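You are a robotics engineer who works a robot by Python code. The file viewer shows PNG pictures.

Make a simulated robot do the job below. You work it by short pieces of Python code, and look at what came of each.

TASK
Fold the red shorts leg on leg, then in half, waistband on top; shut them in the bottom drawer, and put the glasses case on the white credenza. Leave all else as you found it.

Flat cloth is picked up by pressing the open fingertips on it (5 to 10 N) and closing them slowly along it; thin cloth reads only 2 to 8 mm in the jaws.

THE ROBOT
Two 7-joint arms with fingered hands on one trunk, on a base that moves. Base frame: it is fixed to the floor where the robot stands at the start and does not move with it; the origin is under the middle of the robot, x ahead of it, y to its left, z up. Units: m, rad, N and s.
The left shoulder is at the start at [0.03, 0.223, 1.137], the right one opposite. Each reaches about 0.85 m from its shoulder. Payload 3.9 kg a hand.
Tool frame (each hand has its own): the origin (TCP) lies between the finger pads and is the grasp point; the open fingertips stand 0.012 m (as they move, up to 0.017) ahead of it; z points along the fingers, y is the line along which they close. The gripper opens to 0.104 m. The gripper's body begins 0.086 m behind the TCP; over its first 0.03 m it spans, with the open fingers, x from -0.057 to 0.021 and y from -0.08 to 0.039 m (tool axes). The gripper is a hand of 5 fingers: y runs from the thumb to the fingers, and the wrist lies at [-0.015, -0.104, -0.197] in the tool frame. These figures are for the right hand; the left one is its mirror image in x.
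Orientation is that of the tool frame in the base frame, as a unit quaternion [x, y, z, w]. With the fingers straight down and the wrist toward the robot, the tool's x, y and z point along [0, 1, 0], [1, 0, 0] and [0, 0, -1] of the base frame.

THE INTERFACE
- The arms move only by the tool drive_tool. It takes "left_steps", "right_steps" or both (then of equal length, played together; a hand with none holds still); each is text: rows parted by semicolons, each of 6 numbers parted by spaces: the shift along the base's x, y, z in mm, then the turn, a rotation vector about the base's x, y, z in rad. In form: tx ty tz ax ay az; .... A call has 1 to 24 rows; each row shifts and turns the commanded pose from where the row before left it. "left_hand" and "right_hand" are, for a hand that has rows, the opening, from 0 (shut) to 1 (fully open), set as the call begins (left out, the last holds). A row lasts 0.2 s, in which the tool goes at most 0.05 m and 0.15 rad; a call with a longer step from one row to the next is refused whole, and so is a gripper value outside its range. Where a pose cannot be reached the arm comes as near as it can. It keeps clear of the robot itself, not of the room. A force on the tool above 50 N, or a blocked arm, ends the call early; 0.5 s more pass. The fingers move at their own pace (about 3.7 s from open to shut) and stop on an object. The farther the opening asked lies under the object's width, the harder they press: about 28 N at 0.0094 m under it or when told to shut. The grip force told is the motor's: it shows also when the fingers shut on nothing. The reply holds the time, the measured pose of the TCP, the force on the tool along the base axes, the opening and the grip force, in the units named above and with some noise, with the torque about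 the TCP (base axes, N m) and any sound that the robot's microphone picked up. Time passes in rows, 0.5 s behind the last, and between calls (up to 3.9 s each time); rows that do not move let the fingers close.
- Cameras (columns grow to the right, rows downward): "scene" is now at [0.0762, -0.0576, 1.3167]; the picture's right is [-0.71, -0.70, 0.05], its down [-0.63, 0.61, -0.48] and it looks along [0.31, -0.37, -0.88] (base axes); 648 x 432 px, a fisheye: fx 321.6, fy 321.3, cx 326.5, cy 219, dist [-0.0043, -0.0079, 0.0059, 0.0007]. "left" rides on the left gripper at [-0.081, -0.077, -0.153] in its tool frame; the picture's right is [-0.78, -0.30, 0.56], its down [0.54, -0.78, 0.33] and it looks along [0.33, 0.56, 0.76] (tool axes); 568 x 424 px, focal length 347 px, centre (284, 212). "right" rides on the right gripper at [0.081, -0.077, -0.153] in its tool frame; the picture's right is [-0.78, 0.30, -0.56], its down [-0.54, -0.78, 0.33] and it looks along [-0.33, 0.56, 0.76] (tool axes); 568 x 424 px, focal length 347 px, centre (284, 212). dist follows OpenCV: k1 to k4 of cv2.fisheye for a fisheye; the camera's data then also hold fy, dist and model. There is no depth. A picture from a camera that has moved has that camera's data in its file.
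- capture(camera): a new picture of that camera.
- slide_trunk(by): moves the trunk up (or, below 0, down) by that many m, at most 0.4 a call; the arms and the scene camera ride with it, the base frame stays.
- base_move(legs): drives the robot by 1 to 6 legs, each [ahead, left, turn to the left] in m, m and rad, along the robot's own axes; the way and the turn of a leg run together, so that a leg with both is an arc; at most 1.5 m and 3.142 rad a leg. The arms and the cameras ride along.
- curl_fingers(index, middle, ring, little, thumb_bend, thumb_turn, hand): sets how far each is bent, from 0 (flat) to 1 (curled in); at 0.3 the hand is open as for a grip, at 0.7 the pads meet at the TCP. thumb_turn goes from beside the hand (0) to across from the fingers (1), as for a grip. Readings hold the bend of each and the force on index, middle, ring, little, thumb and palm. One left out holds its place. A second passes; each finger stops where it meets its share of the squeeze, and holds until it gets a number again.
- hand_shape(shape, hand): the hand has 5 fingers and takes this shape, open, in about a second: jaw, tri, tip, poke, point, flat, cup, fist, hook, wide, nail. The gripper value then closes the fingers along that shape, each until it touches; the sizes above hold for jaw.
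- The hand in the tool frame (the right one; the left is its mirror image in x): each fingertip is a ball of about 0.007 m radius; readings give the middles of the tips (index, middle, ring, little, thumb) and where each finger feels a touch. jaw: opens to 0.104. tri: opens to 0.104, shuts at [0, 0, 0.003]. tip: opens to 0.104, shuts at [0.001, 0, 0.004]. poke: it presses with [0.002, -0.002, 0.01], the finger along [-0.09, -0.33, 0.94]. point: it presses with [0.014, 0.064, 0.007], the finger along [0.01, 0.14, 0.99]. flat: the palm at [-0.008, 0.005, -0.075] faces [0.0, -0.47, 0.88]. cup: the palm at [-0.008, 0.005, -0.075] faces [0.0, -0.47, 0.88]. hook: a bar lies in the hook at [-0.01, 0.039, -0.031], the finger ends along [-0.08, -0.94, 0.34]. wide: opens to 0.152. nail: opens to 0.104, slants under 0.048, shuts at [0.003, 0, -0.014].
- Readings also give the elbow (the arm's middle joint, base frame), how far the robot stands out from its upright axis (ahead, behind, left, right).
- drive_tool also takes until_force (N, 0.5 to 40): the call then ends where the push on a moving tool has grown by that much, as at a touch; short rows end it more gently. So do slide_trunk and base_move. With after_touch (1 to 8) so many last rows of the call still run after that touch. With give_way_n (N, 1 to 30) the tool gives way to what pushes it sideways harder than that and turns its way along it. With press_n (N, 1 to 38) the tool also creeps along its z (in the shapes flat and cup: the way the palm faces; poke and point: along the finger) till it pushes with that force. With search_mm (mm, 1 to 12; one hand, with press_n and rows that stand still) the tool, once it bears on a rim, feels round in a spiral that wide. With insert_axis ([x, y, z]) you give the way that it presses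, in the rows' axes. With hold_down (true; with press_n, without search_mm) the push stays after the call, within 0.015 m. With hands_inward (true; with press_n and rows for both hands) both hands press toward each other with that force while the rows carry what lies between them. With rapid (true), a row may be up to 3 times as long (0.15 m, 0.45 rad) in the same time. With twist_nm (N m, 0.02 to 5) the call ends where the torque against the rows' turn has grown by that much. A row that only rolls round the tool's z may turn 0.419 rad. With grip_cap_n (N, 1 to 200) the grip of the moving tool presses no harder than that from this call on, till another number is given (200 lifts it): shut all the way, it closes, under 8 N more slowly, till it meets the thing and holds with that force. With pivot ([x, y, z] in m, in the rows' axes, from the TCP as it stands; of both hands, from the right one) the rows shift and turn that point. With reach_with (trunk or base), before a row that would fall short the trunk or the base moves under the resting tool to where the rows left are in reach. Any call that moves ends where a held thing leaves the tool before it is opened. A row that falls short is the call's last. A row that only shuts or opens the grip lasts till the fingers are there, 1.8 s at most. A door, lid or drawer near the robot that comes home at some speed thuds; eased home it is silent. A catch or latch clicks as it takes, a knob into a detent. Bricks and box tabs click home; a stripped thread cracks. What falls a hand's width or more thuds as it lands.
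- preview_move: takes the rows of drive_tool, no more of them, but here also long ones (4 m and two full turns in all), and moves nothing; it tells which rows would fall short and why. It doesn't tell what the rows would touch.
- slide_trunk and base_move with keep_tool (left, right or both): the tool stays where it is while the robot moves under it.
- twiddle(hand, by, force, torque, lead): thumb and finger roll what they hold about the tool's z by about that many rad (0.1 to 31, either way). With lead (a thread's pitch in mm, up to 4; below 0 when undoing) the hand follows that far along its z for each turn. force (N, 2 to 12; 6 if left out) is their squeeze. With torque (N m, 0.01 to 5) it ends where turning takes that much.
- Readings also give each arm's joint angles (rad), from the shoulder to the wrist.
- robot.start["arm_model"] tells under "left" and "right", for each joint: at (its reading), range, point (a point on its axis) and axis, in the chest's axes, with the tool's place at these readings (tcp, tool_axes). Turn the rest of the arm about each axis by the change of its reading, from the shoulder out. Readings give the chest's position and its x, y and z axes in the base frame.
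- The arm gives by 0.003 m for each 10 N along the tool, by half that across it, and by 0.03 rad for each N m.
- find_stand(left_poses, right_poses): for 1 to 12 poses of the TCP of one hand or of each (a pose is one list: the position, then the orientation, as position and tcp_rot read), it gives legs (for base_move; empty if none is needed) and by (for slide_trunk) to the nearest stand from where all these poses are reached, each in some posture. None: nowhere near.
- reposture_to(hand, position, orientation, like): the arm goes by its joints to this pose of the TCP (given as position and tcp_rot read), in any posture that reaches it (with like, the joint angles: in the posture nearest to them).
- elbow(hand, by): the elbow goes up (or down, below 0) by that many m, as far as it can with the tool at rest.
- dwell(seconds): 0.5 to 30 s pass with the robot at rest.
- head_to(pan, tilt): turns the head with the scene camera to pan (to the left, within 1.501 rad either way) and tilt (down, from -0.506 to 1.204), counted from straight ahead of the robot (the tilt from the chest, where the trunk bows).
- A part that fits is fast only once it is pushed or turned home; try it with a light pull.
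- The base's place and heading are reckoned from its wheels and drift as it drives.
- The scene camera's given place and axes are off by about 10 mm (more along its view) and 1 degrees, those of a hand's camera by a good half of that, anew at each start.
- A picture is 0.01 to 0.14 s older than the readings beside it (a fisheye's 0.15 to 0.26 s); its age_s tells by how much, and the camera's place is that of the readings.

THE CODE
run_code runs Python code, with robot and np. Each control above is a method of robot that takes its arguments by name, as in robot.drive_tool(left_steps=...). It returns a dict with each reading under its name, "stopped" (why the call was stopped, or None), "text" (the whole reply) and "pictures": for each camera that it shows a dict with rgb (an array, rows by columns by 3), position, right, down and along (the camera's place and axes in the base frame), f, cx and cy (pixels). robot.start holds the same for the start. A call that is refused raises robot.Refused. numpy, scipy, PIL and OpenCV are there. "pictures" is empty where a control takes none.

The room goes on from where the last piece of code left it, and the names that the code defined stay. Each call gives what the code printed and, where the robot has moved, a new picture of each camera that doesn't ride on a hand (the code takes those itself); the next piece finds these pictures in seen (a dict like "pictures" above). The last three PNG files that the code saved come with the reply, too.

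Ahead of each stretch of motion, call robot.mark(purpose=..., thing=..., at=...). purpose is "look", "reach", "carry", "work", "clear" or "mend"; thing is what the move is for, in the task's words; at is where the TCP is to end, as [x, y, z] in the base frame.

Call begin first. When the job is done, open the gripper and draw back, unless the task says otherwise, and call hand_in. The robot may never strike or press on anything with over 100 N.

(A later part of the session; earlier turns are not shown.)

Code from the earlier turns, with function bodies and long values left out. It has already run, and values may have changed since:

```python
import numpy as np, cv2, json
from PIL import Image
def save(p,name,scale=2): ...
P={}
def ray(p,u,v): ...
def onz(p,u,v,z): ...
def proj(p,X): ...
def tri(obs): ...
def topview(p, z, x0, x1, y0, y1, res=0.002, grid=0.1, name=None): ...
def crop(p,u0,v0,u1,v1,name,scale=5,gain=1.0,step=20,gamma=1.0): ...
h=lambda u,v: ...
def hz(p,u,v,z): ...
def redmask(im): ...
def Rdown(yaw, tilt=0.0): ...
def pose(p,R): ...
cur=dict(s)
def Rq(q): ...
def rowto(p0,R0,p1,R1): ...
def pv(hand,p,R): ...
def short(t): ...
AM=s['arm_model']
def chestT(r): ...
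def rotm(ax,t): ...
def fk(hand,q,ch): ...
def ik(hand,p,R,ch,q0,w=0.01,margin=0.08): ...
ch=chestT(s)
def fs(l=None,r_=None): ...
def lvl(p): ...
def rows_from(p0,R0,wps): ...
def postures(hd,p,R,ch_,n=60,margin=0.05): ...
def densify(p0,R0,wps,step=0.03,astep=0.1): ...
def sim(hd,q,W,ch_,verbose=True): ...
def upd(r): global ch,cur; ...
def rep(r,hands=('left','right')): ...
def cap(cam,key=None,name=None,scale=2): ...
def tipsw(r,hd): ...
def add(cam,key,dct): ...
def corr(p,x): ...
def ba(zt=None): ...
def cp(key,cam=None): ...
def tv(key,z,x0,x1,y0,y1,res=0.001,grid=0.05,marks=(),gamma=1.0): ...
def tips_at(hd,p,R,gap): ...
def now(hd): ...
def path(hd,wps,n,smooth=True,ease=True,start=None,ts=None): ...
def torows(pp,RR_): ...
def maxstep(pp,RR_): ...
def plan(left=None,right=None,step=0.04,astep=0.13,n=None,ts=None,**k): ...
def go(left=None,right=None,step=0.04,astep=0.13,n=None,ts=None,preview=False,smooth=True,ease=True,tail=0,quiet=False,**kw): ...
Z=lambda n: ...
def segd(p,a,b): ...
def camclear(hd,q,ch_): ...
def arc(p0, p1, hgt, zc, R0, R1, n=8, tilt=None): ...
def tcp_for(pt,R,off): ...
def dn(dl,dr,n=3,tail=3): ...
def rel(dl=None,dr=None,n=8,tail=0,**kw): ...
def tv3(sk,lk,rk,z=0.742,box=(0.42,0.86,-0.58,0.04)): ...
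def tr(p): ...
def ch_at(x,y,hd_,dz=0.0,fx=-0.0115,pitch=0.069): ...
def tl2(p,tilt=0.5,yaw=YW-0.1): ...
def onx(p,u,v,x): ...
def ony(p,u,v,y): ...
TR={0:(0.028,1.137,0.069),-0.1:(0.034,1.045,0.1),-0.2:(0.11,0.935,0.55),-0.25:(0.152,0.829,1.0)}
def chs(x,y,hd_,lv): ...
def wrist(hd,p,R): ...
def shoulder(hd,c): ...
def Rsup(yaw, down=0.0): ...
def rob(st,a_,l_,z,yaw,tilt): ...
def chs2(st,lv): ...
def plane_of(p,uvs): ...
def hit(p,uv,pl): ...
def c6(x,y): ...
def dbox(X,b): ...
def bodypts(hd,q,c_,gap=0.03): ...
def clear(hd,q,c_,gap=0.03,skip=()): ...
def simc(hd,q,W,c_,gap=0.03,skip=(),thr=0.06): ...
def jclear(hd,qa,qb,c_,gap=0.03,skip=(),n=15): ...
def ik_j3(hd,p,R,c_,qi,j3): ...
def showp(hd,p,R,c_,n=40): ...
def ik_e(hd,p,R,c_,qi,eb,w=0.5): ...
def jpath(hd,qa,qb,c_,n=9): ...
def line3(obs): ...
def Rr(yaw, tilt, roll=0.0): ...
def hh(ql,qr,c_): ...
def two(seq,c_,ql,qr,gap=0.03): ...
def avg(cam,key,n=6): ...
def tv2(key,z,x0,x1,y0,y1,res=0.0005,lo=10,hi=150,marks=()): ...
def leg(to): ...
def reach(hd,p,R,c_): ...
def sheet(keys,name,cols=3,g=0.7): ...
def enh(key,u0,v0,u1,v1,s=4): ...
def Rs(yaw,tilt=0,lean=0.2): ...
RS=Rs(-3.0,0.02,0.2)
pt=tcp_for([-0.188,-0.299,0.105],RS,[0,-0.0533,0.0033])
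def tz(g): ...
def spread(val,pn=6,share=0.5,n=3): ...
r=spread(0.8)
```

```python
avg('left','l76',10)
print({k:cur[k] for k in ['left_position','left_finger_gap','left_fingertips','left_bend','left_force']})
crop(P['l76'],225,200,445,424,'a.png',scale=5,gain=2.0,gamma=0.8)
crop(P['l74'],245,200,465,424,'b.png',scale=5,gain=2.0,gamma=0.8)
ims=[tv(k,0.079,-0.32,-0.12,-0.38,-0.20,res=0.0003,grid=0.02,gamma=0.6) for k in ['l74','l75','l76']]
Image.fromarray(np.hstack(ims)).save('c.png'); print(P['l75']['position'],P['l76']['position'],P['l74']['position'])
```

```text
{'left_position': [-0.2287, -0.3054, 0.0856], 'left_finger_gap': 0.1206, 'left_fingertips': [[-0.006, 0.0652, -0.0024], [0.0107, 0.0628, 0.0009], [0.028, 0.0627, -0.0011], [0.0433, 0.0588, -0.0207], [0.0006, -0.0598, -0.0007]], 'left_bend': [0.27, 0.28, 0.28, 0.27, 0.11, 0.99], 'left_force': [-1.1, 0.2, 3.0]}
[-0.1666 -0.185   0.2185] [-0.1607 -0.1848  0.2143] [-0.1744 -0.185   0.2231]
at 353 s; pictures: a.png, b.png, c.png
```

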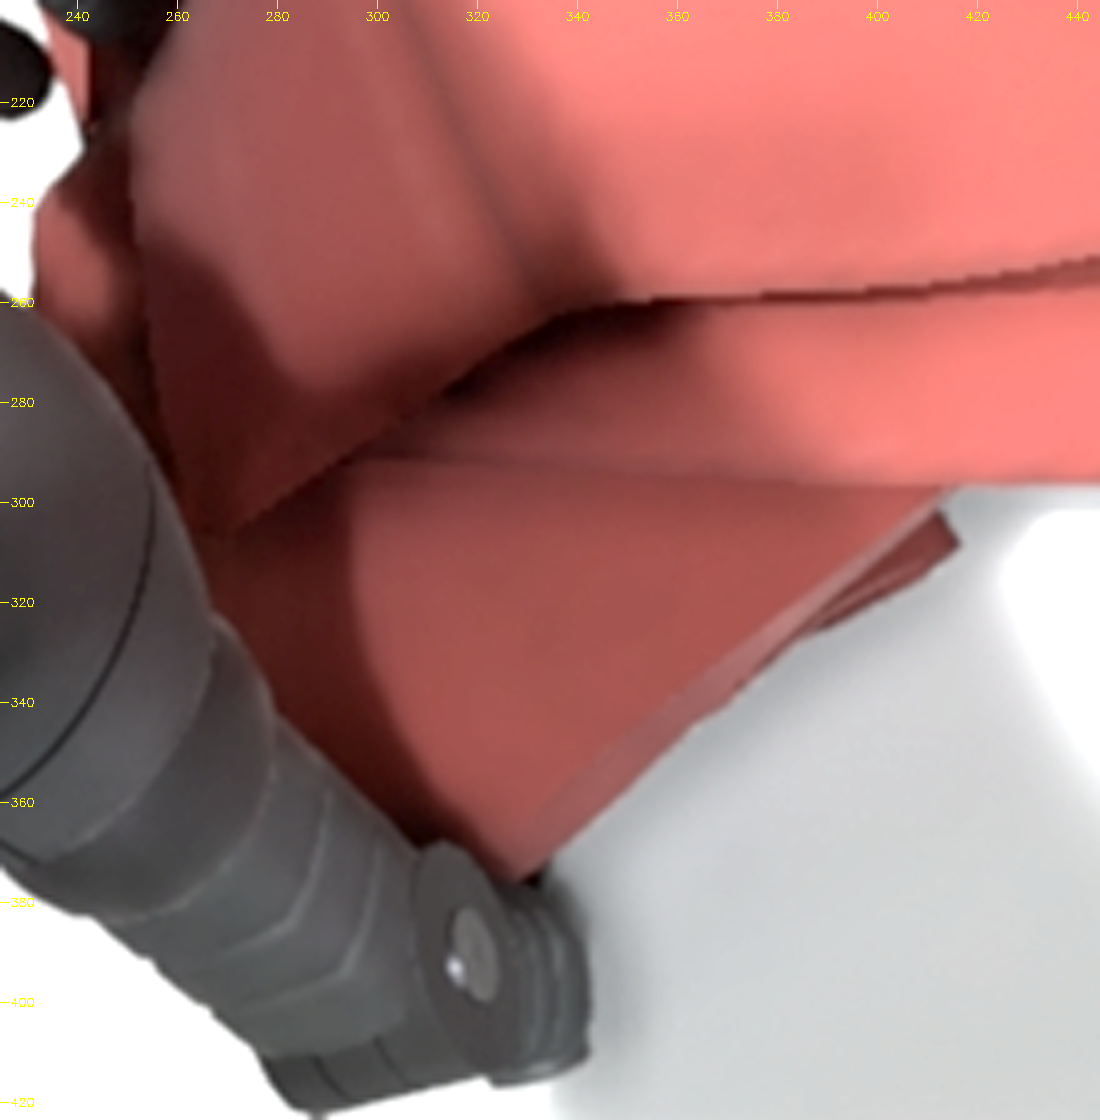

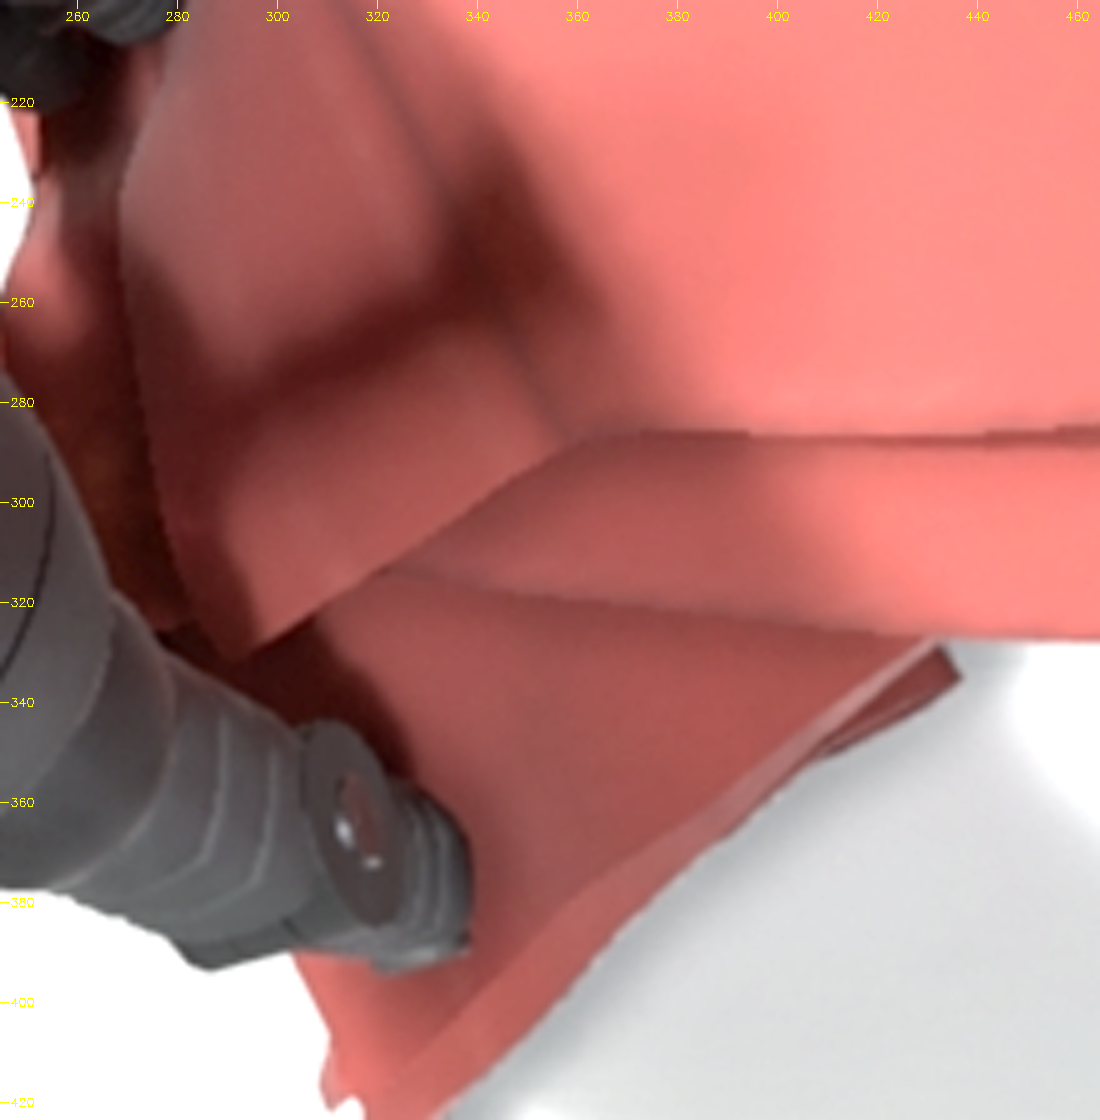

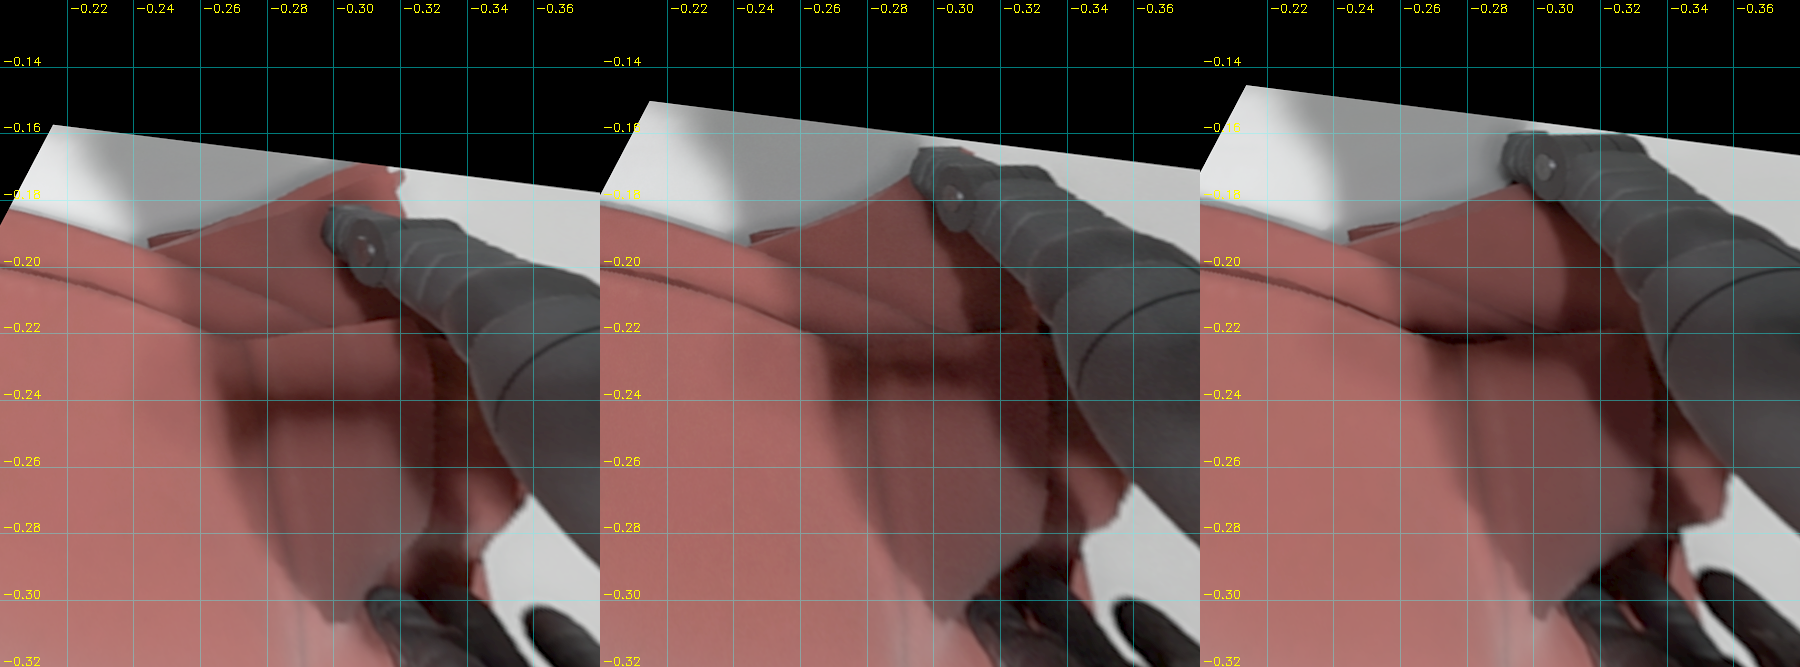

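```python
for j in robot.start['arm_model']['left']['joints'] if 'joints' in robot.start['arm_model']['left'] else []: print(j)
print(robot.start['arm_model']['left'].keys())
print(cur['right_elbow'],cur['right_position'])
def tcp_of(key):
    p=P[key]; Rc=np.array([p['right'],p['down'],p['along']]).T; Rt=np.array([[-0.78,-0.30,0.56],[0.54,-0.78,0.33],[0.33,0.56,0.76]]).T
    R=Rc@np.linalg.inv(Rt); t=np.array(p['position'])-R@np.array([-0.081,-0.077,-0.153]); y=R[:,1]
    return t.round(3),'yaw',round(np.arctan2(y[1],y[0]),2),'tilt',round(np.arcsin(y[2]),2),'xz',round(R[2,0],2)
for k in ['l45','l46','l48','l51','l52','l53','l54','l55','l56','l57','l58','l59','l60','l61','l62']: print(k,*tcp_of(k))
```

```text
dict_keys(['at', 'range', 'point', 'axis', 'slides', 'tcp', 'tool_axes'])
[-0.146, 0.599, 0.804] [-0.3606, 0.4186, 0.3584]
l45 [ 0.626 -0.227  0.745] yaw -1.74 tilt 0.1 xz -0.0
l46 [ 0.624 -0.242  0.747] yaw -1.74 tilt 0.09 xz -0.0
l48 [ 0.57 -0.31  1.02] yaw -1.69 tilt 0.2 xz -0.0
l51 [-0.197 -0.331  0.45 ] yaw -1.58 tilt 0.15 xz -0.0
l52 [-0.212 -0.394  0.329] yaw -1.57 tilt 0.34 xz -0.0
l53 [-0.212 -0.214  0.172] yaw -1.58 tilt 0.07 xz -0.0
l54 [-0.196 -0.484  0.285] yaw -1.58 tilt -0.2 xz -0.01
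l55 [-0.254 -0.469  0.281] yaw -1.99 tilt -0.1 xz 0.0
l56 [-0.25  -0.235  0.18 ] yaw -1.6 tilt 0.2 xz -0.0
l57 [-0.211 -0.21   0.1  ] yaw -1.6 tilt -0.1 xz -0.0
l58 [-0.138 -0.476  0.275] yaw -1.6 tilt -0.18 xz -0.0
l59 [-0.264 -0.419  0.273] yaw -1.99 tilt -0.05 xz -0.0
l60 [-0.187 -0.218  0.194] yaw -1.95 tilt 0.03 xz -0.01
l61 [-0.283 -0.181  0.122] yaw -1.79 tilt -0.17 xz 0.01
l62 [-0.24  -0.173  0.105] yaw -1.55 tilt -0.24 xz -0.01
at 353 s; pictures: none, as the robot has not moved
```

```python
print(np.round(AM['left']['range'],2).tolist())
c_=ch() if callable(ch) else ch
for nm,p,R in [('pinch',(-0.364,-0.182,0.092),Rs(2.7,0,0.05)),
               ('hang in',(-0.09,-0.26,0.43),Rs(3.0,0.3,0)),
               ('hang in2',(-0.14,-0.28,0.43),Rs(2.85,0.3,0)),
               ('over',(0.0,-0.33,0.62),Rs(3.0,0.2,0)),
               ('over2',(0.02,-0.38,0.55),Rs(2.9,0.1,0))]:
    print(nm,round(reach('left',p,R,c_),3)); showp('left',p,R,c_,n=50)
```

```text
'upper')}
    [-0.8   1.05  0.59  1.94 -0.67  0.61  1.31] elb [ 0.25 -0.14  0.78] m 0.35 {'table': (-0.025, 'fore')}
    [ 2.03  0.51  2.43  1.94  1.73  1.75 -0.26] elb [-0.15 -0.32  0.8 ] m 0.13 {}
    [ 2.22  2.01 -2.52  1.94 -0.48  0.56  1.15] elb [ 0.24 -0.16  0.8 ] m 0.05 {'table': (-0.008, 'fore')}
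    [ 2.22  2.01 -2.52  1.94  2.67 -0.56 -1.99] elb [ 0.24 -0.16  0.8 ] m 0.05 {'table': (-0.007, 'fore')}
    [-1.1   1.22  0.71  1.94 -0.21  0.51  0.93] elb [ 0.23 -0.19  0.82] m 0.05 {'table': (0.014, 'fore')}
    [ 2.22  0.71  2.52  1.94  1.57  1.48 -0.28] elb [-0.09 -0.34  0.84] m 0.05 {}
    [ 1.65  1.82 -2.18  1.94  0.18  0.51  0.59] elb [ 0.2  -0.22  0.85] m 0.38 {'table': (0.037, 'fore')}
    [ 1.43  1.79 -2.02  1.94 -2.81 -0.53 -2.68] elb [ 0.19 -0.23  0.85] m 0.05 {'table': (0.046, 'fore')}
    [ 1.02  1.76 -1.68  1.94 -2.62 -0.57 -2.84] elb [ 0.17 -0.25  0.87] m 0.16 {}
    [ 0.96  1.76 -1.63  1.94  0.55  0.57  0.28] elb [ 0.17 -0.25  0.87] m 0.58 {}
    [ 0.93  1.76 -1.6   1.94 -2.58 -0.58 -2.87] elb [ 0.17 -0.25  0.87] m 0.13 {}
    [ 0.86  1.76 -1.54  1.94  0.59  0.58  0.25] elb [ 0.17 -0.26  0.87] m 0.58 {}
    [ 0.66  1.77 -1.37  1.94 -2.48 -0.61 -2.95] elb [ 0.16 -0.26  0.87] m 0.05 {}
    [ 0.63  1.77 -1.35  1.94  0.68  0.61  0.18] elb [ 0.16 -0.26  0.87] m 0.58 {}
    [ 0.03  1.84 -0.89  1.94  0.92  0.73  0.  ] elb [ 0.12 -0.29  0.89] m 0.58 {}
    [-0.49  2.05 -0.61  1.94 -1.91 -1.    2.95] elb [ 0.04 -0.32  0.89] m 0.05 {}
    [ 2.92  1.23  2.42  1.94  1.05  0.83 -0.09] elb [ 0.09 -0.3   0.89] m 0.05 {}
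    [-0.43  2.01 -0.63  1.94  1.18  0.95 -0.17] elb [ 0.05 -0.32  0.89] m 0.56 {}
    [ 2.74  1.15  2.51  1.94  1.17  0.93 -0.16] elb [ 0.06 -0.32  0.89] m 0.06 {}
    [ 2.69  1.11  2.52  1.95 -1.93 -0.97  2.95] elb [ 0.05 -0.32  0.89] m 0.05 {}
hang in2 0.41
    [ 0.17  0.37  0.72  1.86  1.47 -1.64 -1.36] elb [ 0.1  -0.06  0.54] m 0.37 {}
    [ 0.08  0.47  0.65  1.86 -1.59  1.51  1.79] elb [ 0.13 -0.07  0.56] m 0.5 {}
    [-0.14  0.76  0.49  1.86  1.82 -1.14 -1.4 ] elb [ 0.2  -0.11  0.64] m 0.66 {'table': (0.013, 'upper')}
    [-0.2   0.84  0.46  1.86 -1.24  1.04  1.71] elb [ 0.21 -0.12  0.66] m 0.66 {'table': (-0.011, 'upper'), 'tleg': (0.047, 'upper')}
    [-0.24  0.89  0.44  1.86  1.96 -0.99 -1.46] elb [ 0.21 -0.13  0.67] m 0.66 {'table': (-0.024, 'upper'), 'tleg': (0.049, 'upper')}
    [-0.44  1.13  0.39  1.86 -0.87  0.74  1.49] elb [ 0.22 -0.18  0.74] m 0.66 {'table': (-0.035, 'upper')}
    [-0.75  1.35  0.5   1.86 -0.44  0.59  1.16] elb [ 0.2  -0.23  0.79] m 0.4 {'table': (0.017, 'upper')}
    [ 2.21  1.75 -2.52  1.86  2.81 -0.56 -2.06] elb [ 0.19 -0.24  0.81] m 0.05 {'table': (0.032, 'upper')}
    [ 2.11  1.72 -2.45  1.86 -0.22  0.55  0.99] elb [ 0.18 -0.24  0.81] m 0.12 {'table': (0.04, 'upper')}
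    [ 1.11  1.66 -1.55  1.86  0.09  0.54  0.74] elb [ 0.16 -0.26  0.84] m 0.66 {}
    [ 2.2   0.5   2.52  1.86  1.6   1.53 -0.17] elb [-0.16 -0.32  0.84] m 0.05 {}
    [ 0.63  1.67 -1.11  1.86  0.2   0.55  0.64] elb [ 0.15 -0.27  0.84] m 0.66 {}
    [ 0.24  1.7  -0.78  1.86 -2.81 -0.57 -2.61] elb [ 0.14 -0.28  0.85] m 0.05 {}
    [-0.02  1.75 -0.57  1.86  0.47  0.59  0.42] elb [ 0.13 -0.29  0.86] m 0.66 {}
    [-0.12  1.79 -0.51  1.86 -2.59 -0.62 -2.79] elb [ 0.12 -0.29  0.87] m 0.21 {}
    [-0.29  1.87 -0.42  1.86  0.74  0.68  0.22] elb [ 0.09 -0.31  0.88] m 0.66 {}
    [-0.32  1.89 -0.41  1.86 -2.37 -0.69 -2.95] elb [ 0.08 -0.31  0.88] m 0.05 {}
over 0.4
    [ 0.06  0.7   1.29  1.9  -1.34  1.96  2.14] elb [ 0.17 -0.12  0.61] m 0.05 {'table': (0.032, 'fore')}
    [ 0.06  0.7   1.29  1.9   1.8  -1.96 -1.  ] elb [ 0.17 -0.12  0.61] m 0.05 {'table': (0.032, 'fore')}
    [-0.29  0.77  1.31  1.9  -1.18  1.69  2.05] elb [ 0.22 -0.1   0.67] m 0.32 {'table': (-0.034, 'upper'), 'tleg': (0.021, 'upper')}
    [ 2.69  2.34 -1.81  1.9   2.04 -1.57 -1.15] elb [ 0.24 -0.09  0.71] m 0.23 {'table': (-0.06, 'upper'), 'tleg': (0.003, 'upper')}
    [-0.66  0.84  1.37  1.9   2.15 -1.43 -1.23] elb [ 0.26 -0.09  0.75] m 0.49 {'table': (-0.041, 'upper'), 'tleg': (0.008, 'upper')}
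    [ 2.46  2.3  -1.77  1.9   2.16 -1.42 -1.24] elb [ 0.26 -0.09  0.75] m 0.26 {'table': (-0.036, 'upper'), 'tleg': (0.01, 'upper')}
    [-0.9   0.86  1.42  1.9  -0.86  1.29  1.81] elb [ 0.27 -0.09  0.8 ] m 0.25 {'table': (0.008, 'upper'), 'tleg': (0.045, 'upper')}
    [-1.1   0.88  1.47  1.9   2.41 -1.19 -1.44] elb [ 0.27 -0.09  0.84] m 0.05 {'table': (0.044, 'fore')}
    [-1.1   0.88  1.47  1.9  -0.74  1.19  1.71] elb [ 0.27 -0.09  0.84] m 0.05 {'table': (0.044, 'fore')}
    [ 1.86  2.25 -1.62  1.9  -0.62  1.12  1.6 ] elb [ 0.26 -0.1   0.87] m 0.31 {}
    [ 1.8   2.25 -1.61  1.9   2.57 -1.09 -1.58] elb [ 0.26 -0.1   0.88] m 0.29 {}
    [ 1.74  2.25 -1.59  1.9  -0.53  1.07  1.53] elb [ 0.26 -0.11  0.89] m 0.32 {}
    [ 2.46  0.53  1.77  1.9   1.34  1.96 -0.04] elb [-0.13 -0.32  0.92] m 0.05 {}
    [ 1.5   2.25 -1.52  1.9  -0.33  1.    1.35] elb [ 0.24 -0.12  0.94] m 0.31 {}
    [ 1.49  2.25 -1.52  1.9   2.81 -1.   -1.79] elb [ 0.24 -0.12  0.94] m 0.05 {}
    [2.92 0.62 1.84 1.9  1.1  1.56 0.11] elb [-0.06 -0.29  1.01] m 0.05 {}
    [-0.2   2.52 -1.3   1.9   1.08  1.54  0.12] elb [-0.05 -0.28  1.01] m 0.05 {}
    [ 0.77  2.32 -1.35  1.9   0.34  1.    0.75] elb [ 0.15 -0.18  1.03] m 0.25 {}
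    [-0.04  2.48 -1.29  1.9  -2.16 -1.42 -2.95] elb [-0.02 -0.27  1.03] m 0.05 {}
    [ 0.61  2.34 -1.33  1.9  -2.66 -1.05 -2.53] elb [ 0.12 -0.2   1.04] m 0.2 {}
    [ 0.09  2.45 -1.29  1.9  -2.24 -1.33 -2.88] elb [ 0.01 -0.25  1.04] m 0.11 {}
    [ 0.35  2.39 -1.3   1.9   0.71  1.17  0.42] elb [ 0.07 -0.23  1.05] m 0.17 {}
over2 0.461
    [ 0.13  0.76  1.11  1.63 -1.55  1.96  1.82] elb [ 0.16 -0.15  0.62] m 0.05 {'table': (0.044, 'fore')}
    [ 0.13  0.76  1.11  1.63  1.59 -1.96 -1.32] elb [ 0.16 -0.15  0.62] m 0.05 {'table': (0.044, 'fore')}
    [-0.23  0.88  1.09  1.63  1.84 -1.67 -1.37] elb [ 0.21 -0.14  0.68] m 0.34 {'table': (-0.031, 'upper'), 'tleg': (0.048, 'upper')}
    [-0.35  0.92  1.1   1.63 -1.22  1.58  1.75] elb [ 0.23 -0.14  0.71] m 0.43 {'table': (-0.047, 'upper'), 'tleg': (0.039, 'upper')}
    [-0.36  0.93  1.1   1.63  1.92 -1.58 -1.4 ] elb [ 0.23 -0.14  0.71] m 0.43 {'table': (-0.047, 'upper'), 'tleg': (0.039, 'upper')}
    [-0.67  1.01  1.16  1.63 -1.03  1.39  1.66] elb [ 0.24 -0.14  0.76] m 0.48 {'table': (-0.026, 'upper')}
    [ 2.35  2.11 -1.95  1.63 -0.96  1.33  1.62] elb [ 0.25 -0.15  0.78] m 0.46 {'table': (-0.006, 'upper')}
    [ 2.25  2.09 -1.92  1.63  2.24 -1.28 -1.56] elb [ 0.25 -0.15  0.8 ] m 0.48 {'table': (0.006, 'fore')}
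    [ 2.24  2.08 -1.91  1.63 -0.89  1.27  1.57] elb [ 0.25 -0.15  0.8 ] m 0.48 {'table': (0.008, 'fore')}
    [-1.1   1.09  1.3   1.63 -0.77  1.19  1.5 ] elb [ 0.24 -0.16  0.83] m 0.05 {'table': (0.025, 'fore')}
    [2.17 0.57 1.89 1.63 1.55 1.96 0.02] elb [-0.13 -0.33  0.84] m 0.05 {}
    [ 1.94  2.04 -1.8   1.63  2.43 -1.16 -1.68] elb [ 0.24 -0.16  0.84] m 0.43 {'table': (0.032, 'fore')}
    [2.34 0.62 1.94 1.63 1.41 1.8  0.04] elb [-0.11 -0.33  0.88] m 0.21 {}
    [ 1.6   2.02 -1.65  1.63 -0.5   1.07  1.31] elb [ 0.23 -0.18  0.89] m 0.55 {'table': (0.047, 'fore')}
    [ 1.34  2.02 -1.53  1.63  2.81 -1.02 -1.97] elb [ 0.21 -0.19  0.91] m 0.05 {}
    [2.5  0.68 1.99 1.63 1.28 1.65 0.07] elb [-0.09 -0.33  0.92] m 0.36 {}
    [ 1.12  2.03 -1.43  1.63 -0.18  0.99  1.06] elb [ 0.2  -0.2   0.93] m 0.54 {}
    [-0.46  2.4  -1.11  1.63  1.15  1.5   0.13] elb [-0.05 -0.32  0.95] m 0.16 {}
    [ 2.84  0.79  2.05  1.63 -2.12 -1.38 -2.95] elb [-0.02 -0.31  0.97] m 0.05 {}
    [-0.27  2.33 -1.09  1.63  0.99  1.35  0.21] elb [-0.01 -0.31  0.97] m 0.23 {}
    [2.9  0.82 2.05 1.63 0.97 1.33 0.22] elb [-0.01 -0.31  0.97] m 0.07 {}
    [ 0.49  2.11 -1.19  1.63 -2.81 -1.02 -2.48] elb [ 0.12 -0.25  0.98] m 0.05 {}
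    [-0.11  2.28 -1.09  1.63  0.86  1.25  0.29] elb [ 0.02 -0.3   0.98] m 0.29 {}
    [ 0.42  2.12 -1.17  1.63  0.39  1.03  0.62] elb [ 0.11 -0.25  0.98] m 0.44 {}
    [ 0.22  2.17 -1.12  1.63 -2.58 -1.09 -2.65] elb [ 0.08 -0.27  0.99] m 0.28 {}
at 353 s; pictures: none, as the robot has not moved
```

```python
q0=np.array(cur['left_joint angles'])
RP=Rs(2.72,0,0.06)
W=[(np.array([-0.232,-0.30,0.125]),Rs(-3.0,0.02,0.2)),(np.array([-0.30,-0.235,0.145]),Rs(3.0,0,0.1)),(np.array([-0.358,-0.185,0.135]),RP),(np.array([-0.36,-0.185,0.092]),RP),
   (np.array([-0.335,-0.20,0.17]),Rs(2.72,0.05,0.05)),(np.array([-0.26,-0.25,0.27]),Rs(2.8,0.25,0.0))]
q=simc('left',q0,W,c_,gap=0.064)
print([round(reach('left',p,R,c_),3) for p,R in W])
st=cur['robot x, y, heading']; c2=chs2(st,-0.05)
print(TR)
q1,e,ea,pts=ik('left',np.array([-0.26,-0.25,0.47]),Rs(2.8,0.25,0),c2,q); print(q1.round(2),e,pts[1].round(2),pts[3].round(2))
W2=[(np.array([-0.15,-0.31,0.60]),Rs(2.9,0.25,0)),(np.array([0.0,-0.33,0.65]),Rs(3.0,0.15,0)),(np.array([0.0,-0.33,0.58]),Rs(3.0,0.15,0)),(np.array([-0.10,-0.30,0.48]),Rs(2.95,0.15,0)),(np.array([-0.19,-0.27,0.42]),Rs(2.9,0.15,0))]
q2=simc('left',q1,W2,c2,gap=0.02,thr=0.1)
print([round(reach('left',p,R,c2),3) for p,R in W2])
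```

```text
[-0.232 -0.3    0.125] [ 0.58  0.62 -0.79  0.98 -0.67  0.04  1.07] err 0.0 elb [ 0.04 -0.17  0.55] {'dfront': (0.039, 'fore')}
    [-0.3   -0.235  0.145] [ 1.02  0.68 -1.56  1.1  -0.44 -0.03  1.23] err 0.0 elb [-0.03 -0.24  0.59] {'dnear': (0.055, 'cam')}
    [-0.358 -0.185  0.135] [ 1.18  0.48 -1.81  0.92 -0.45  0.13  1.26] err 0.0 elb [-0.1  -0.23  0.59] {'cab': (0.047, 'hand'), 'h2': (0.056, 'hand'), 'dnear': (0.038, 'cam')}
    [-0.36  -0.185  0.092] [ 1.05  0.29 -1.59  0.51 -0.42  0.34  1.04] err 0.0 elb [-0.13 -0.17  0.55] {'dnear': (0.022, 'cam')}
    [-0.335 -0.2    0.17 ] [ 1.2   0.65 -1.77  1.13 -0.41  0.14  1.19] err 0.0 elb [-0.06 -0.26  0.61] {'cab': (0.038, 'hand'), 'dnear': (0.034, 'cam')}
    [-0.26 -0.25  0.27] [ 0.95  1.06 -1.36  1.43 -0.27  0.37  0.96] err 0.0 elb [ 0.07 -0.27  0.67] {'cab': (0.035, 'hand')}
[np.float64(0.575), np.float64(0.558), np.float64(0.582), np.float64(0.62), np.float64(0.554), np.float64(0.501)]
{0: (0.028, 1.137, 0.069), -0.1: (0.034, 1.045, 0.1), -0.2: (0.11, 0.935, 0.55), -0.25: (0.152, 0.829, 1.0), 't': [np.float64(0.031), np.float64(1.091), np.float64(0.0845)]}
[ 0.72  0.62 -1.45  0.64 -0.25  0.73  0.97] 1.484190900896149e-05 [0.04 0.06 1.09] [ 0.02 -0.18  0.87]
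    [-0.15 -0.31  0.6 ] [ 0.75  1.19 -1.45  1.26 -0.23  0.62  1.11] err 0.0 elb [ 0.16 -0.23  0.98] {'h1': (0.063, 'hand')}
    [ 0.   -0.33  0.65] [ 0.64  1.54 -1.47  1.41 -0.07  0.69  0.99] err 0.0 elb [ 0.23 -0.2   1.07] {}
    [ 0.   -0.33  0.58] [ 0.55  1.35 -1.48  1.18  0.04  0.73  0.84] err 0.0 elb [ 0.2  -0.21  1.01] {'table': (0.075, 'fore')}
    [-0.1  -0.3   0.48] [ 0.6   0.96 -1.51  0.87 -0.02  0.67  0.85] err 0.0 elb [ 0.12 -0.2   0.91] {'table': (0.086, 'fore')}
    [-0.19 -0.27  0.42] [ 0.65  0.54 -1.54  0.35 -0.06  0.8   0.86] err 0.0 elb [ 0.01 -0.16  0.85] {}
[np.float64(0.534), np.float64(0.506), np.float64(0.546), np.float64(0.589), np.float64(0.627)]
at 353 s; pictures: none, as the robot has not moved
```

```python
robot.mark(purpose='mend',thing='red shorts',at=[-0.358,-0.185,0.135])
r=rel([-2,3,24],n=3)
r=go([(np.array([-0.245,-0.29,0.128]),Rs(-3.03,0.02,0.18)),(np.array([-0.30,-0.235,0.145]),Rs(3.0,0,0.1)),(np.array([-0.356,-0.187,0.137]),RP)],step=0.018,astep=0.08,left_hand=0.45,tail=1)
print(tipsw(r,'left').round(4))
avg('left','l77',5); avg('scene','s77',3)
Image.fromarray(tv2('s77',0.095,-0.47,0.02,-0.47,-0.03,res=0.0006,marks=[t[:2] for t in tipsw(r,'left')])).save('a.png'); save(P['l77'],'b.png',2)
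Image.fromarray(tv('l77',0.095,-0.46,-0.22,-0.32,-0.06,res=0.0003,grid=0.02,gamma=0.7,marks=[t[:2] for t in tipsw(r,'left')])).save('c.png')
```

```text
t 353.9 stopped stopped in row 3 (left hand): the held thing left the tool; the commanded pose is now the measured one {"left joints allow a turn about the tool's z of": [1.047, -1.047], 'stops so far': '2, the hardest at 69 N', 'stopped in row 3 (left hand)': 'the held thing left the tool; the commanded pose is now the measured one'}
left p [-0.2293, -0.3022, 0.1074] q [0.751, -0.653, 0.058, 0.082] F [0.1, -0.1, -0.1] gap 0.1206 grip 0.1 ff [0.1, 0.0, 0.0, 0.0, 0.0, 0.0]
     j [0.578, 0.527, -0.649, 0.846, -0.756, 0.148, 1.021] elbow [0.022, -0.15, 0.542]
base [-0.0831, 0.254, -2.454] chest [-0.1683, 0.1821, 0.8493] trunk [-0.003, 0.388] out [0.56, 0.47, 0.45, 0.37]
t 357.2 stopped None {"left joints allow a turn about the tool's z of": [0.873, -2.793], 'stops so far': '2, the hardest at 69 N'}
left p [-0.3559, -0.1868, 0.1368] q [-0.542, 0.84, -0.029, -0.016] F [0.2, -0.2, 0.1] gap 0.0667 grip 0.2 ff [0.1, 0.0, 0.0, 0.0, 0.0, 0.0]
     j [1.19, 0.497, -1.813, 0.948, -0.487, 0.127, 1.293] elbow [-0.101, -0.233, 0.592]
base [-0.0831, 0.254, -2.454] chest [-0.1689, 0.1819, 0.8493] trunk [-0.003, 0.388] out [0.56, 0.47, 0.43, 0.37]
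[[-0.3912 -0.1651  0.1312]
 [-0.398  -0.1803  0.1321]
 [-0.4062 -0.1946  0.1379]
 [-0.4139 -0.2057  0.1514]
 [-0.3173 -0.2042  0.1351]]
at 357 s; pictures: scene, a.png, b.png, c.png
```

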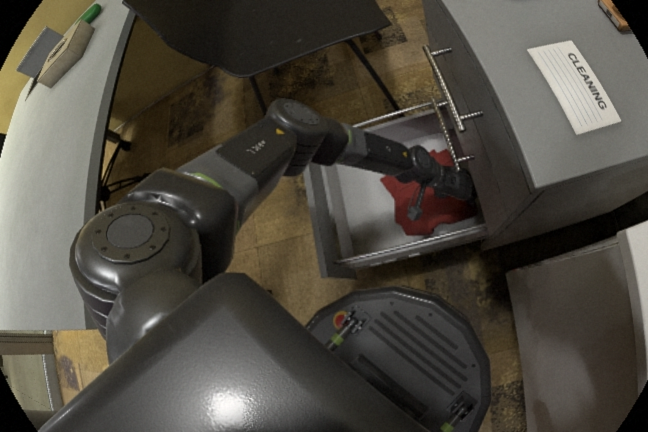

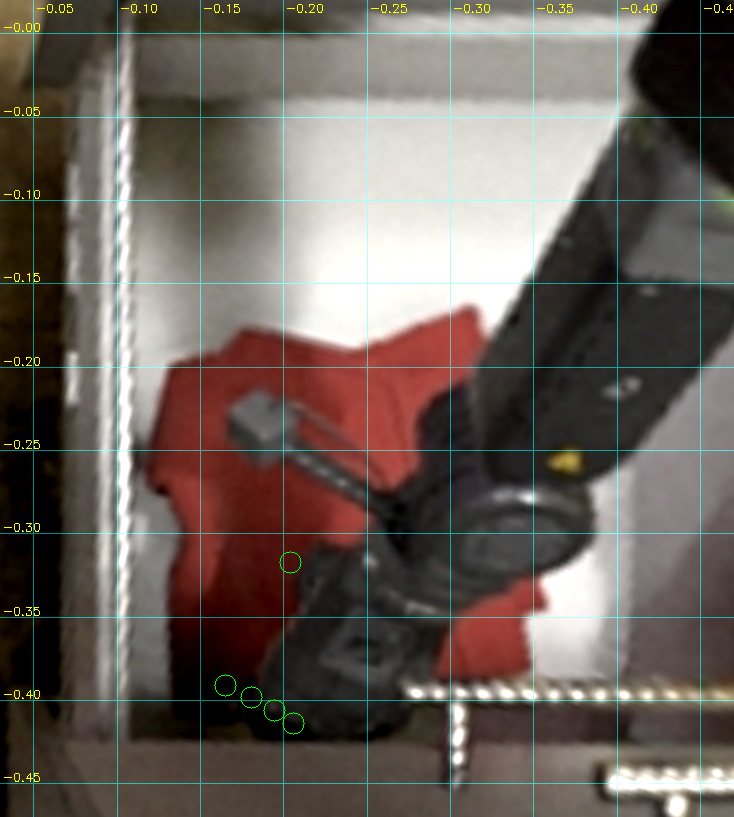

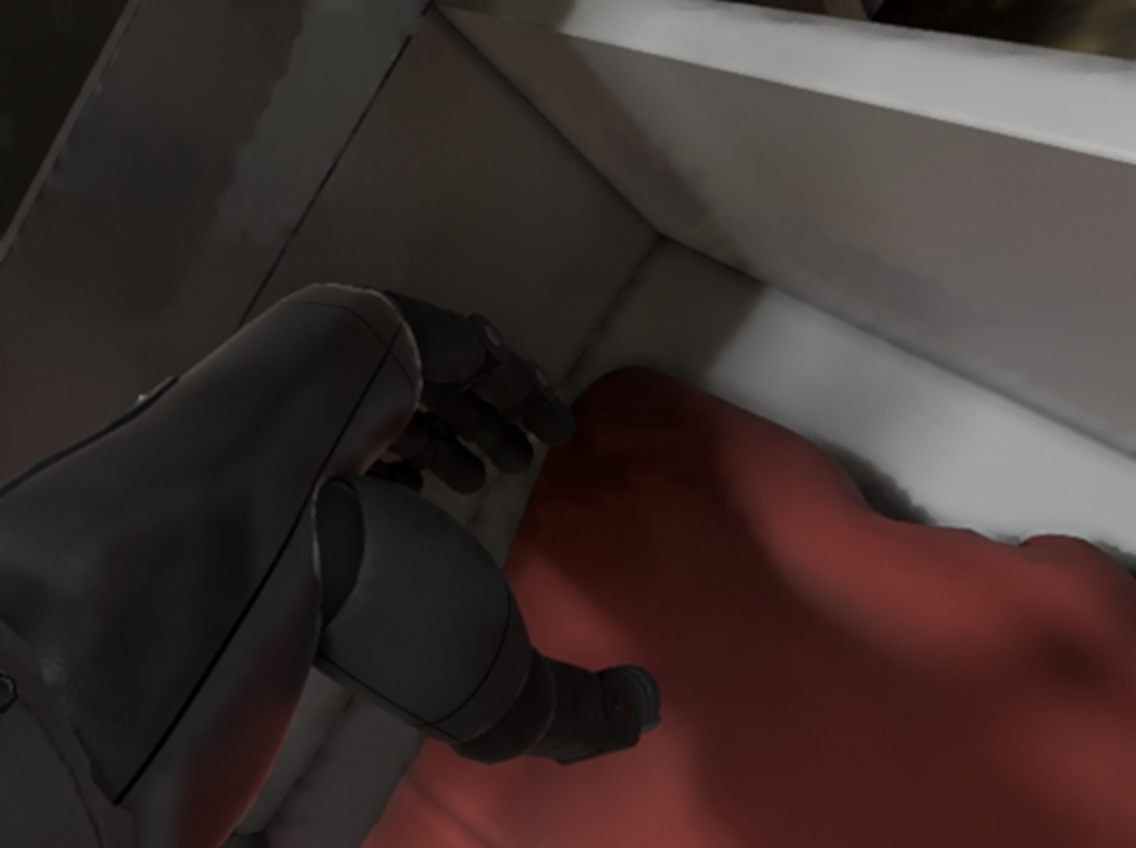

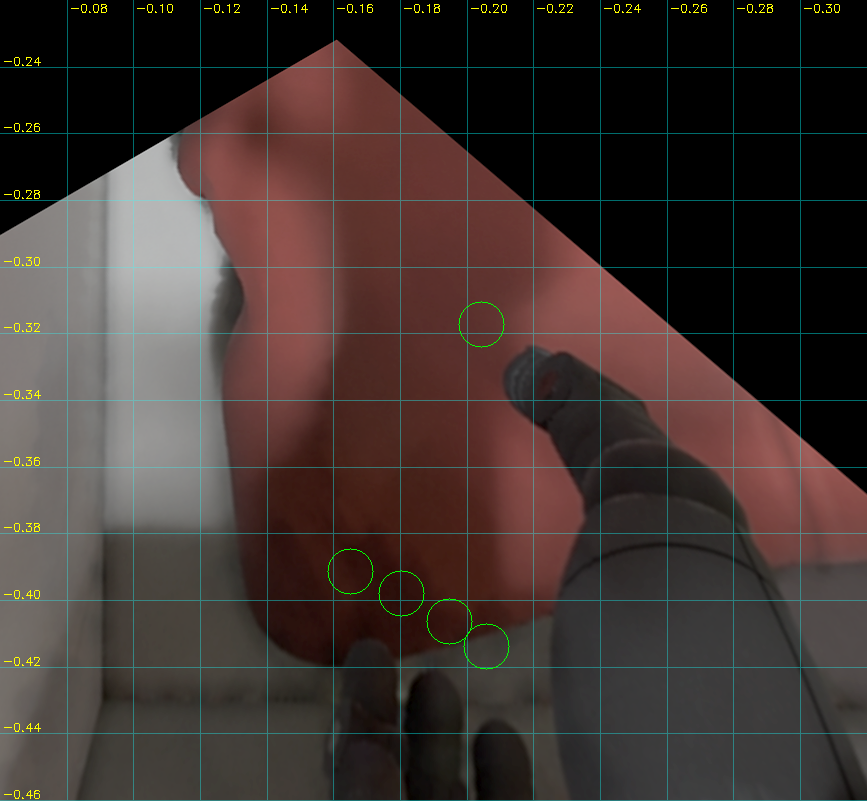

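```python
RP=Rs(2.72,0.02,0.04)
robot.mark(purpose='mend',thing='red shorts',at=[-0.361,-0.182,0.094])
r=go([(np.array([-0.361,-0.182,0.116]),RP)],step=0.012,astep=0.03,quiet=True)
r=go([(np.array([-0.361,-0.182,0.083]),RP)],step=0.003,ease=False,until_force=6)
print(tipsw(r,'left').round(4),r['left_wrist_torque'])
avg('left','l78',5); a=np.asarray(P['l78']['rgb']).astype(np.float32); Image.fromarray(cv2.resize((255*(a/255)**0.6).astype(np.uint8),None,fx=2,fy=2)).save('b.png')
```

```text
t 360.6 stopped stopped in row 10 (left hand): the force on the tool changed by as much as was asked; the commanded pose now lies on the row's line, as far along as the tool got {"left joints allow a turn about the tool's z of": [0.175, -2.269], 'stops so far': '2, the hardest at 69 N', 'stopped in row 10 (left hand)': "the force on the tool changed by as much as was asked; the commanded pose now lies on the row's line, as far along as the tool got"}
left p [-0.3618, -0.1816, 0.0942] q [-0.542, 0.84, -0.006, -0.017] F [0.7, 0.2, 5.0] gap 0.0704 grip 0.1 ff [0.1, 0.0, 0.0, 0.0, 0.0, 0.0]
     j [1.031, 0.291, -1.504, 0.497, -0.468, 0.396, 1.021] elbow [-0.124, -0.168, 0.551]
base [-0.0831, 0.254, -2.454] chest [-0.1688, 0.1825, 0.8494] trunk [-0.003, 0.388] out [0.56, 0.47, 0.36, 0.37]
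[[-0.3973 -0.1597  0.0904]
 [-0.404  -0.1749  0.0908]
 [-0.4121 -0.1894  0.0963]
 [-0.4194 -0.201   0.1096]
 [-0.3233 -0.1993  0.0909]] [-0.07, 0.0, 0.04]
at 361 s; pictures: scene, b.png
```

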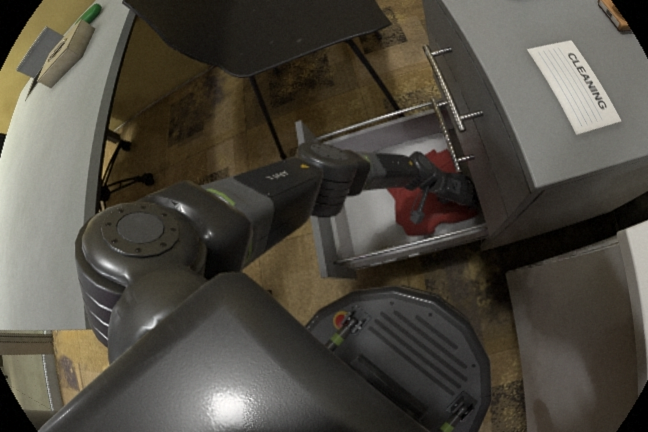

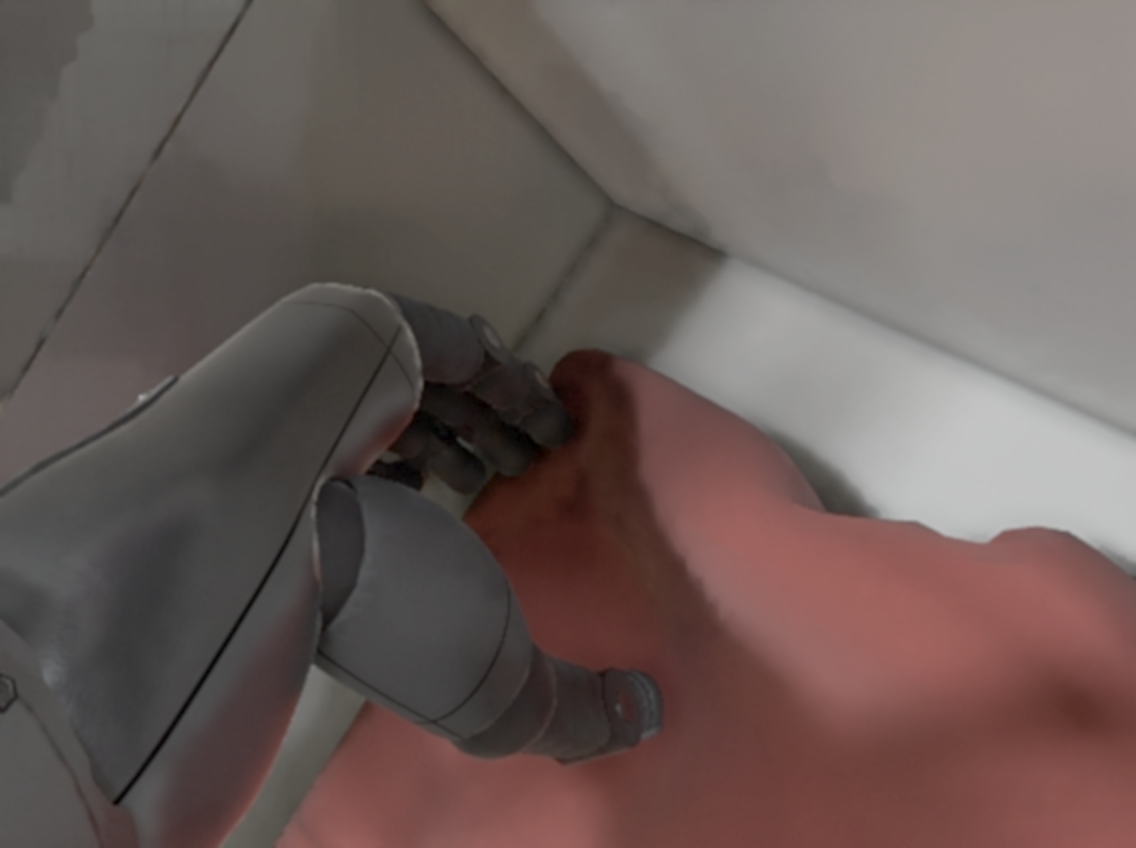

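```python
robot.mark(purpose='mend',thing='red shorts',at=[-0.361,-0.182,0.094])
r=upd(robot.drive_tool(left_steps='; '.join(['0 0 0 0 0 0']*16),left_hand=0.0,press_n=7,grip_cap_n=14)); rep(r,['left'])
avg('left','l79',4)
robot.mark(purpose='mend',thing='red shorts',at=[-0.335,-0.2,0.17])
r=go([(np.array([-0.355,-0.186,0.125]),Rs(2.72,0.03,0.04)),(np.array([-0.33,-0.203,0.175]),Rs(2.72,0.08,0.04))],step=0.012)
avg('left','l80',4); avg('scene','s80',3)
sheet(['l79','l80'],'a.png',cols=2,g=0.6); crop(P['s80'],300,100,500,280,'b.png',scale=5,gamma=0.8)
```

```text
t 367.2 stopped None {'left_mean force': [0.49, 0.04, 7.38], 'right_mean force': [0.27, -0.39, 0.07], "left joints allow a turn about the tool's z of": [0.175, -2.269], 'stops so far': '2, the hardest at 69 N'}
left p [-0.3622, -0.1825, 0.096] q [-0.542, 0.84, -0.006, -0.018] F [0.7, -0.3, 6.7] gap 0.0 grip 14.0 ff [0.1, 0.0, 0.0, 0.0, 0.1, 0.0]
     j [1.035, 0.302, -1.513, 0.517, -0.471, 0.386, 1.031] elbow [-0.123, -0.171, 0.552]
base [-0.0831, 0.254, -2.454] chest [-0.1687, 0.1826, 0.8494] trunk [-0.003, 0.388] out [0.56, 0.47, 0.36, 0.37]
t 369.6 stopped None {"left joints allow a turn about the tool's z of": [4.538, -4.014], 'stops so far': '2, the hardest at 69 N'}
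left p [-0.3288, -0.2029, 0.1727] q [-0.543, 0.839, 0.015, -0.033] F [0.1, 0.1, -1.1] gap 0.0 grip 13.7 ff [0.0, 0.0, 0.0, 0.1, 0.1, 0.1]
     j [1.127, 0.682, -1.651, 1.131, -0.49, 0.192, 1.19] elbow [-0.045, -0.254, 0.609]
base [-0.0831, 0.254, -2.454] chest [-0.1686, 0.1818, 0.8493] trunk [-0.003, 0.388] out [0.55, 0.47, 0.48, 0.37]
at 370 s; pictures: scene, a.png, b.png
```

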